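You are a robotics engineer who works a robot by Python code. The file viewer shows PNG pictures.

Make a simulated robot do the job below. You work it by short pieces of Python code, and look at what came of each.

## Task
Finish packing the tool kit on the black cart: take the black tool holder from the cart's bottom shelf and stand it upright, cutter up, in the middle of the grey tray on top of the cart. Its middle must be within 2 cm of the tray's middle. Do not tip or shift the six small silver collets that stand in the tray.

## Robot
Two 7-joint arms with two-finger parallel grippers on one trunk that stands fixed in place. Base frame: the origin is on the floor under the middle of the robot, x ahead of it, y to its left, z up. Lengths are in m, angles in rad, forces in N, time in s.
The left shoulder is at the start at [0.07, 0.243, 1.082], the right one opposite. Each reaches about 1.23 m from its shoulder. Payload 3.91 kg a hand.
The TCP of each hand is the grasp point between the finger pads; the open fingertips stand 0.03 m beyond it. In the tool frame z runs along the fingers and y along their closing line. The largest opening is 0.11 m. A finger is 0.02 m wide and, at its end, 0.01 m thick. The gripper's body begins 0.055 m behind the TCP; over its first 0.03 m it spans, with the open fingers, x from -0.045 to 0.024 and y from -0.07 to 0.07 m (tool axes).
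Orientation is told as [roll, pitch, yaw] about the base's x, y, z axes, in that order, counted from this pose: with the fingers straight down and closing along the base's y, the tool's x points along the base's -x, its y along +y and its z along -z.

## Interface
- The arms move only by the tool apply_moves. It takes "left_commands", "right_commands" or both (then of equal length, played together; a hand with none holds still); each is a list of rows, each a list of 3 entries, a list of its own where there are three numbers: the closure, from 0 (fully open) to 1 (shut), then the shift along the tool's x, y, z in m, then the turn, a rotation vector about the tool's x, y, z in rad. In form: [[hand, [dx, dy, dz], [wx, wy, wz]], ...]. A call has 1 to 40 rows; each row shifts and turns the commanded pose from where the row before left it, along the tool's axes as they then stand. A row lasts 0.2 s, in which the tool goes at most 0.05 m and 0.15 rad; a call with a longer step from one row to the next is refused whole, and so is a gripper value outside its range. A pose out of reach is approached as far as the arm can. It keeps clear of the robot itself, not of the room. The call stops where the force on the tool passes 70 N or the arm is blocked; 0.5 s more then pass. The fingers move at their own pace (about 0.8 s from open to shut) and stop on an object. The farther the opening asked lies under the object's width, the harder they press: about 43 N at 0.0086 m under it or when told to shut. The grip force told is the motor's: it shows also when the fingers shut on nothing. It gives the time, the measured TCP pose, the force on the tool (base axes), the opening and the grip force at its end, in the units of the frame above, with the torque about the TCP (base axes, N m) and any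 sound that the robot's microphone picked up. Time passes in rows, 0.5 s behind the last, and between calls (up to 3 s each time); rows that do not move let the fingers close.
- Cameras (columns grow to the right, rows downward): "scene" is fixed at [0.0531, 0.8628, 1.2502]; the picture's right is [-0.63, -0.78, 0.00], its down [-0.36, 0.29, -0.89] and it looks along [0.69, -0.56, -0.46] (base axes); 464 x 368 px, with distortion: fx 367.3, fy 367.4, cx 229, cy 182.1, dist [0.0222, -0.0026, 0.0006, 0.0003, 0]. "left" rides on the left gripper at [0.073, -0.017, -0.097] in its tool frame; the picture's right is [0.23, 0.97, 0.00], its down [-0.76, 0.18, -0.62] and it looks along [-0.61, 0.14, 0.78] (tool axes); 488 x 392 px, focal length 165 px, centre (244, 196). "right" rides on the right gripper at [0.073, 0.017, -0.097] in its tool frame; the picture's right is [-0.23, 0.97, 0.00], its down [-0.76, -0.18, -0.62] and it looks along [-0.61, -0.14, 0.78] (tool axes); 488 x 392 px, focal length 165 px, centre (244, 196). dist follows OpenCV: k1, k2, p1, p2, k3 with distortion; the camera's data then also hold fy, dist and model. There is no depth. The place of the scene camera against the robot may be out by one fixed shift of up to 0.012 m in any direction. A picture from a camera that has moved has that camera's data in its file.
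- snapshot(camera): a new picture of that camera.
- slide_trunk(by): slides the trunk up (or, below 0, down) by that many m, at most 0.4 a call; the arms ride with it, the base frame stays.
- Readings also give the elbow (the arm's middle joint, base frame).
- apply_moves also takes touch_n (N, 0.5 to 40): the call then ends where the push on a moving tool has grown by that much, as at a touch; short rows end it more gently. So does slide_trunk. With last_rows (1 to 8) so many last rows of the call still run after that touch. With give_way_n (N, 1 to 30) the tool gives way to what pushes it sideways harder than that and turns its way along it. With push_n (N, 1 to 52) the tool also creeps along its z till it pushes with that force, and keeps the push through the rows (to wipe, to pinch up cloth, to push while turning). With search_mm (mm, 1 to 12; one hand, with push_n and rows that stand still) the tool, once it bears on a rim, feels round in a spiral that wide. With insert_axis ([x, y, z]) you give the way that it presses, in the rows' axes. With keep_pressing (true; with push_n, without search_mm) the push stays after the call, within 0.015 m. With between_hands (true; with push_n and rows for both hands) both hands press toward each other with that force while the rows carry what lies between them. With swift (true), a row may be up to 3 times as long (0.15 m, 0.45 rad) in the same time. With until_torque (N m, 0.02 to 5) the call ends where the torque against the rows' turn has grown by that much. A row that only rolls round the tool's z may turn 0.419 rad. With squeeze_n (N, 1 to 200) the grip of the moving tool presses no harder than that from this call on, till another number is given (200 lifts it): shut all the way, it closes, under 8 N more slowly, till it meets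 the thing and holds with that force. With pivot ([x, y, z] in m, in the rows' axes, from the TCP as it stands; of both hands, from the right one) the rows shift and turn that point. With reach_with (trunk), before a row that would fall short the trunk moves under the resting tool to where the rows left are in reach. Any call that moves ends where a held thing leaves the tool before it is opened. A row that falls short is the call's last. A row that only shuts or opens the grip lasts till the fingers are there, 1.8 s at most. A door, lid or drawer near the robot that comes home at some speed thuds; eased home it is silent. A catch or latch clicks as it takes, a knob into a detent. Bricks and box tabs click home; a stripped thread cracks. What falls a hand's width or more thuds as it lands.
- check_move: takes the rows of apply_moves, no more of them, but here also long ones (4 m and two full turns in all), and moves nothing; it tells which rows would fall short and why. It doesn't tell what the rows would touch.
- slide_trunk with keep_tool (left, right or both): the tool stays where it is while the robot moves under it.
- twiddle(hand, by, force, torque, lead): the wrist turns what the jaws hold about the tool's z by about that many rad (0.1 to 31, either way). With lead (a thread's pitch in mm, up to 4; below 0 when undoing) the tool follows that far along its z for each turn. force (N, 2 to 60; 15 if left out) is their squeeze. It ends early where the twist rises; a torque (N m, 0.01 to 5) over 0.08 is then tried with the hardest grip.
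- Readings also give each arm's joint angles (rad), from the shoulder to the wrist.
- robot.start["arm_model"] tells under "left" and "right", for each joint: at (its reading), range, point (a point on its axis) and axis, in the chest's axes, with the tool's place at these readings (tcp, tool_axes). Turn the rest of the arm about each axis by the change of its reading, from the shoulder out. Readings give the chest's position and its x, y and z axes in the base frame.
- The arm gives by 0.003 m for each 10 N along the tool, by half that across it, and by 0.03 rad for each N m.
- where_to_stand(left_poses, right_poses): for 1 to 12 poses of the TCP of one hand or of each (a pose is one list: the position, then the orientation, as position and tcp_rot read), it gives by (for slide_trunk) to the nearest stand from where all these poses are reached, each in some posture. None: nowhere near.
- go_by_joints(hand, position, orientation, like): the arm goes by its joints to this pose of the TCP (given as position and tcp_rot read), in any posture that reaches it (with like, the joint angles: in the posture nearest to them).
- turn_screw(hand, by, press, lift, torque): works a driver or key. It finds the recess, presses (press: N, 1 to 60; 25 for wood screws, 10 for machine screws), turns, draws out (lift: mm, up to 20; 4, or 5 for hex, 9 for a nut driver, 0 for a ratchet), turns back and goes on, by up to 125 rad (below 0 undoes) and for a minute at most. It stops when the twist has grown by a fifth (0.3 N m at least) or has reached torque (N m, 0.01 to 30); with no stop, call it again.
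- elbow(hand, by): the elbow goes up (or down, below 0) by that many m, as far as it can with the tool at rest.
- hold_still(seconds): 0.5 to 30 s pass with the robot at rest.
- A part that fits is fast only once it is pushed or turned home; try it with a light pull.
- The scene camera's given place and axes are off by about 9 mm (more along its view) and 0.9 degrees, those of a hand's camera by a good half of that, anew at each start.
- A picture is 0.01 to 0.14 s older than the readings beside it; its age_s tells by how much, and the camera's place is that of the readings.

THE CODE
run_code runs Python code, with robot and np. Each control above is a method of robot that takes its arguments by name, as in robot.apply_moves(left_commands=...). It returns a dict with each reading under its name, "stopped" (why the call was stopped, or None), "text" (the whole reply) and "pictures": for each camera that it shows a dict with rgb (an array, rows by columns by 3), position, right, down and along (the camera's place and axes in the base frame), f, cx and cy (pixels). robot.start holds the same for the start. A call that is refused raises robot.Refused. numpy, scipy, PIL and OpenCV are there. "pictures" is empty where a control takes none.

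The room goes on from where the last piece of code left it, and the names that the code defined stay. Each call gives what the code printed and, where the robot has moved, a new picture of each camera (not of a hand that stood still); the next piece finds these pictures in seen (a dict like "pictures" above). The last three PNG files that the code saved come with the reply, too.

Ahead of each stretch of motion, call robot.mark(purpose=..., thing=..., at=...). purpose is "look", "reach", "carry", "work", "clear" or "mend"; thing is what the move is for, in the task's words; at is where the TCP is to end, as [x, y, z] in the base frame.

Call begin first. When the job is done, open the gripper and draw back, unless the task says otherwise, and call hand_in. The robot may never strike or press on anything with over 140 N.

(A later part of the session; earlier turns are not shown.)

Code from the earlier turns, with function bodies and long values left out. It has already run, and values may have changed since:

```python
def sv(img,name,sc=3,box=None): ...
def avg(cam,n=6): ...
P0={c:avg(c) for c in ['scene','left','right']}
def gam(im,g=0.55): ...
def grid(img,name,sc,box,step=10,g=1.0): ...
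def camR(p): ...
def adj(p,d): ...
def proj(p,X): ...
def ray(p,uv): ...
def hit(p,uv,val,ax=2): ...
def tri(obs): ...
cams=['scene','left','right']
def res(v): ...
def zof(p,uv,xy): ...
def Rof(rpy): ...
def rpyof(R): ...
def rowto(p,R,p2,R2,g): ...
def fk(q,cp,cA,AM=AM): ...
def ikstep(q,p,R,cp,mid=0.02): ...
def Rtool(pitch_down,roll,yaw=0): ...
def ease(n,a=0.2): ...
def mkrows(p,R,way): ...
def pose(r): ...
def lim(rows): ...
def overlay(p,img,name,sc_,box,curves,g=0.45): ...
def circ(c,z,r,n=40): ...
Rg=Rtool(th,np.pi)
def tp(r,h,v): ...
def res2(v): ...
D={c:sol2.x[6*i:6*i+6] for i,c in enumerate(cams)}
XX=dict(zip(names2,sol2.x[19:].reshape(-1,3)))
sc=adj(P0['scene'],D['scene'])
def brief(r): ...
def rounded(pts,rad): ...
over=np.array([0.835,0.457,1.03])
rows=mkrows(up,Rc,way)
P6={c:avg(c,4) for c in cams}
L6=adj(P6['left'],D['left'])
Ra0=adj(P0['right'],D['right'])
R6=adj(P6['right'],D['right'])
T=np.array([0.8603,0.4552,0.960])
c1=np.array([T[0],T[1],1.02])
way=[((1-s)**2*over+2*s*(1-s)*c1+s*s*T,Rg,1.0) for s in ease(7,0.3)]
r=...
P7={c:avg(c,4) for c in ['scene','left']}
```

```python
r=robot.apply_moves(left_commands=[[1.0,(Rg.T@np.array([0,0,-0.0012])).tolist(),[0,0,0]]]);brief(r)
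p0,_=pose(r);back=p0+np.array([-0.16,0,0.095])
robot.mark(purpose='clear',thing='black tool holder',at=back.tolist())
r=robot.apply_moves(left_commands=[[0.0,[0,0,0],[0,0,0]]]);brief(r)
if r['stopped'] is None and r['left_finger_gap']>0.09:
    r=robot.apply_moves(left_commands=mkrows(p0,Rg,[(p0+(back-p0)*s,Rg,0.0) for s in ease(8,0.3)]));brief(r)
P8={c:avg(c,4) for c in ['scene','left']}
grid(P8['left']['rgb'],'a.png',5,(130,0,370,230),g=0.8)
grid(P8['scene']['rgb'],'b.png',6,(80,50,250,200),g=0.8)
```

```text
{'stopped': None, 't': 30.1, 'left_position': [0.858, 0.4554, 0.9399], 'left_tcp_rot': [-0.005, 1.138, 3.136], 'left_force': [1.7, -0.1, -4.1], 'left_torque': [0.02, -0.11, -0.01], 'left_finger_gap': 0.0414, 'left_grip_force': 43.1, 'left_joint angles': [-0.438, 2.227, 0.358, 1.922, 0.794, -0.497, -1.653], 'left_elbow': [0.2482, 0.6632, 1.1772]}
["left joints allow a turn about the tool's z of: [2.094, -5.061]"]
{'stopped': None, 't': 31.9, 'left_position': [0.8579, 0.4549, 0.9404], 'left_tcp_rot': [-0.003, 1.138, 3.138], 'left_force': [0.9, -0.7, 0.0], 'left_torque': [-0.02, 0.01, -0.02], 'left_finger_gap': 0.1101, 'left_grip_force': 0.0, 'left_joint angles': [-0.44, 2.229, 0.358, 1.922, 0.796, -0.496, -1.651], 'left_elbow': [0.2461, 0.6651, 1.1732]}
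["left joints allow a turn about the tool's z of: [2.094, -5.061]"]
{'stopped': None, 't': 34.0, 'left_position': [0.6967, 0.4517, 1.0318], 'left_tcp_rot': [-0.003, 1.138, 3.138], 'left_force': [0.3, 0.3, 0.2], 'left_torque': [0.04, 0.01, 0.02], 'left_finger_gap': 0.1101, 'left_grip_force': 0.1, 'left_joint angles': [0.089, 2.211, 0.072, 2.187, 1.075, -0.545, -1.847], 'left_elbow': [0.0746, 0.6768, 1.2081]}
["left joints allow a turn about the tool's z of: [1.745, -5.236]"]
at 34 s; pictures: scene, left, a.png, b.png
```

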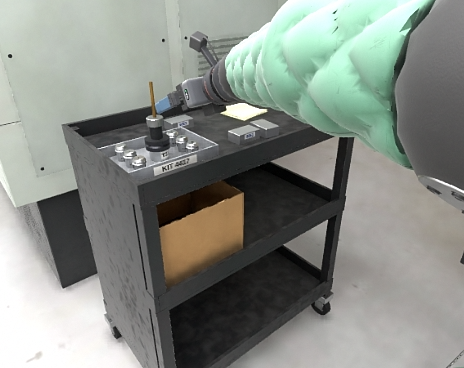

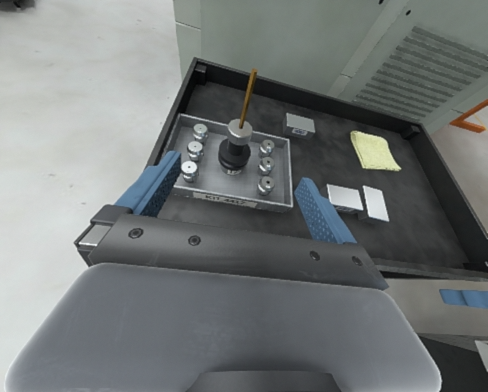

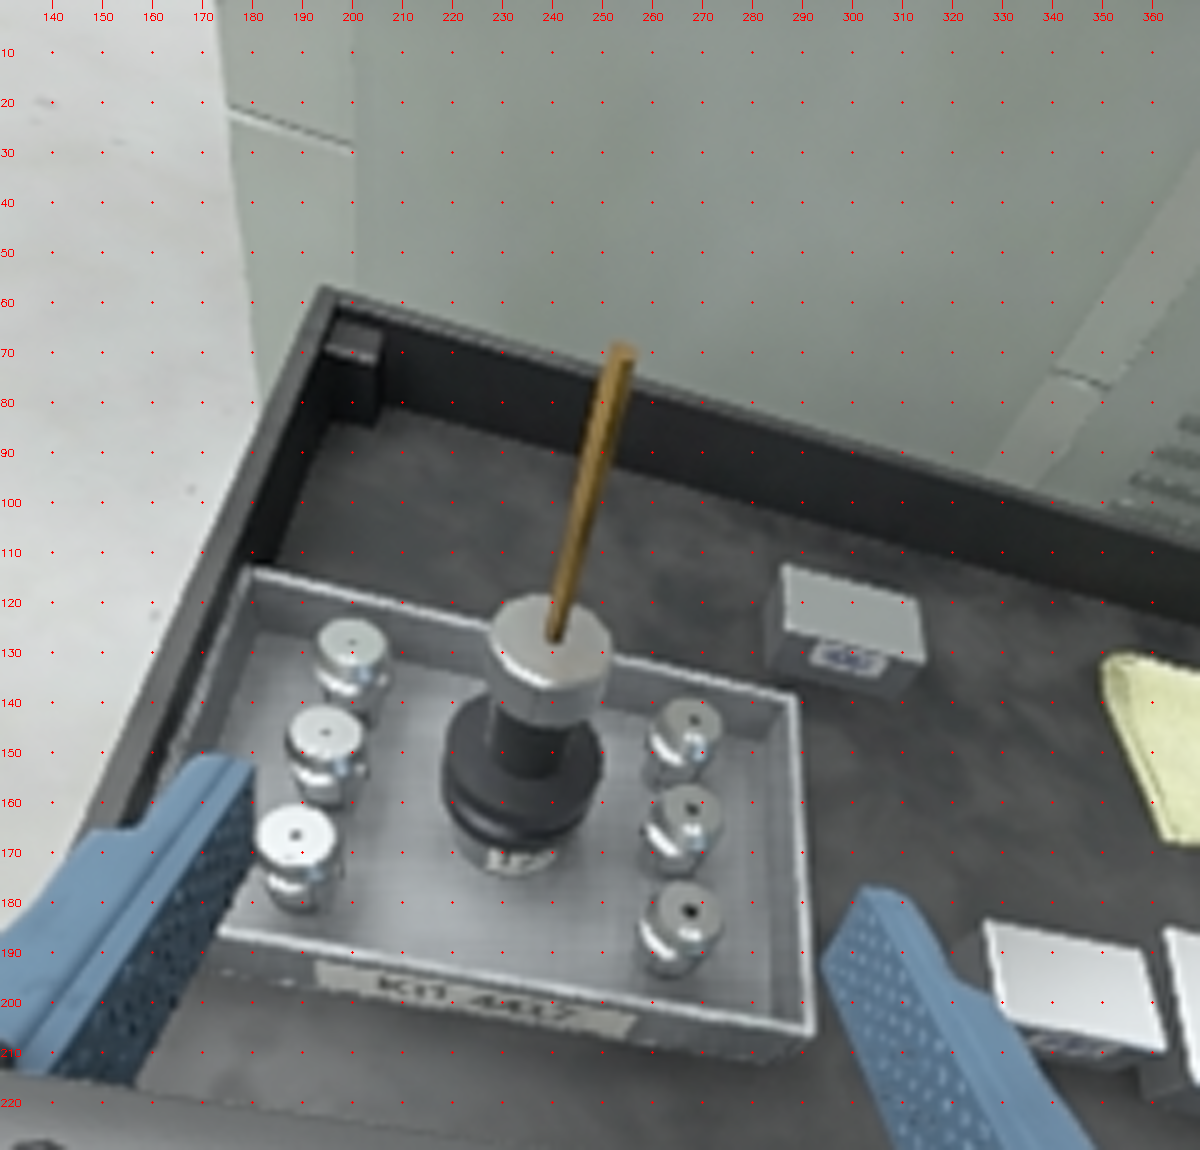

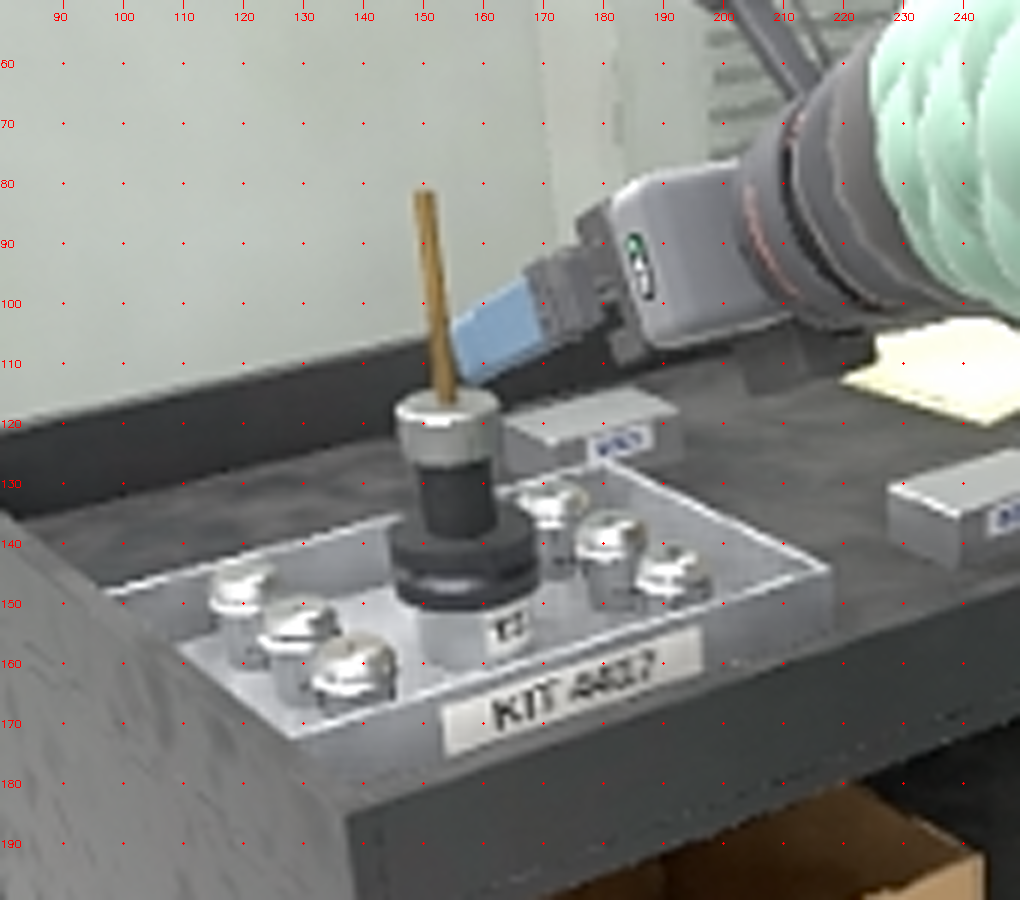

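```python
L8=adj(P8['left'],D['left'])
nut=tri([(L8,(240.3,126.7)),(sc,(154,116.3))]);tip=tri([(L8,(254.2,69.5)),(sc,(150,81.3))])
mid=(hit(L8,(179.3,113.5),0.8745)+hit(L8,(291.7,205.5),0.8745))/2
print(nut,tip,mid,np.linalg.norm((nut-mid)[:2]))
for n,uv in dict(L1=(188.7,166.5),L2=(194.6,145.8),L3=(200,128),R1=(267.6,181.7),R2=(268,161.3),R3=(268.3,143.5)).items(): print(n,(hit(L8,uv,0.8844)-XX[n])[:2])
sv(np.vstack([P0['scene']['rgb'][95:190,90:290],P8['scene']['rgb'][95:190,90:290]]),'a.png',5)
```

```text
[0.8561 0.4548 0.9554] [0.8577 0.4543 1.0389] [0.8581 0.4554 0.8745] 0.0020659399025428514
L1 [-0.0028 -0.0004]
L2 [-0.0031  0.0001]
L3 [-0.0042 -0.0012]
R1 [-0.0031  0.0012]
R2 [-0.0042  0.0015]
R3 [-0.0055  0.0018]
at 34 s; pictures: a.png
```

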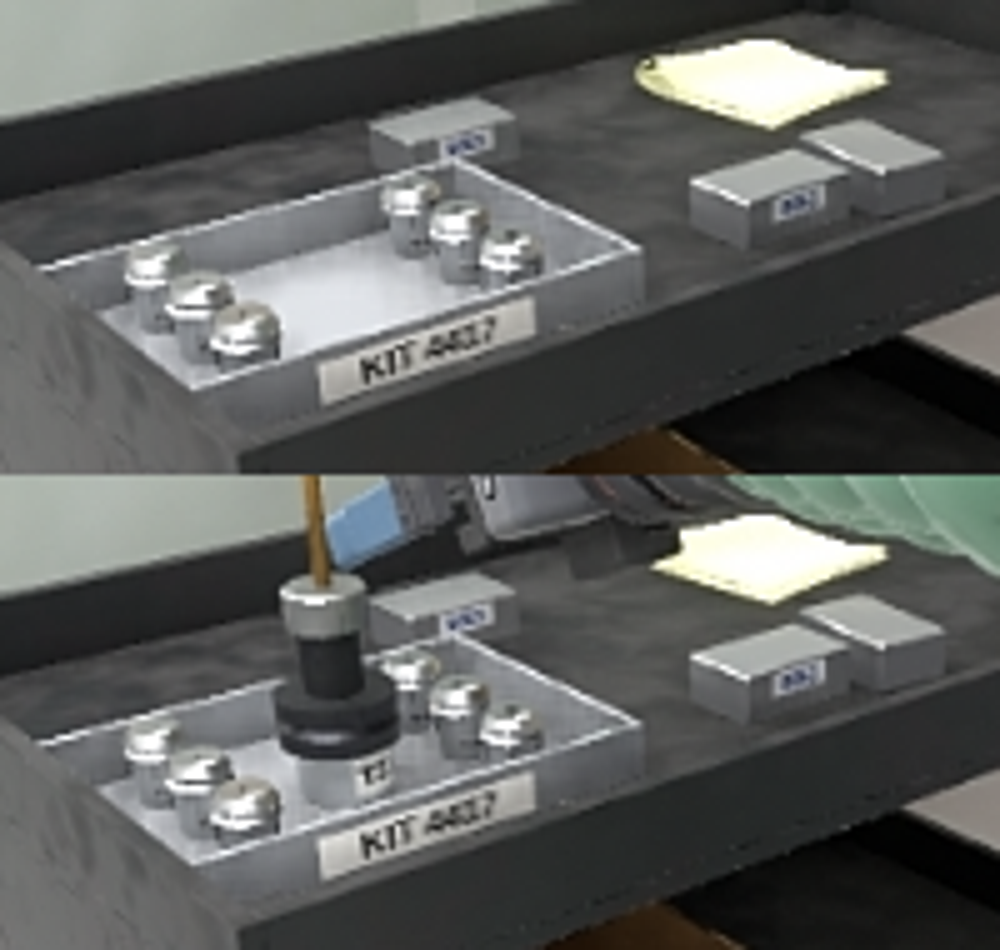

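Request:
hand_in()

```text
Handed in.
```

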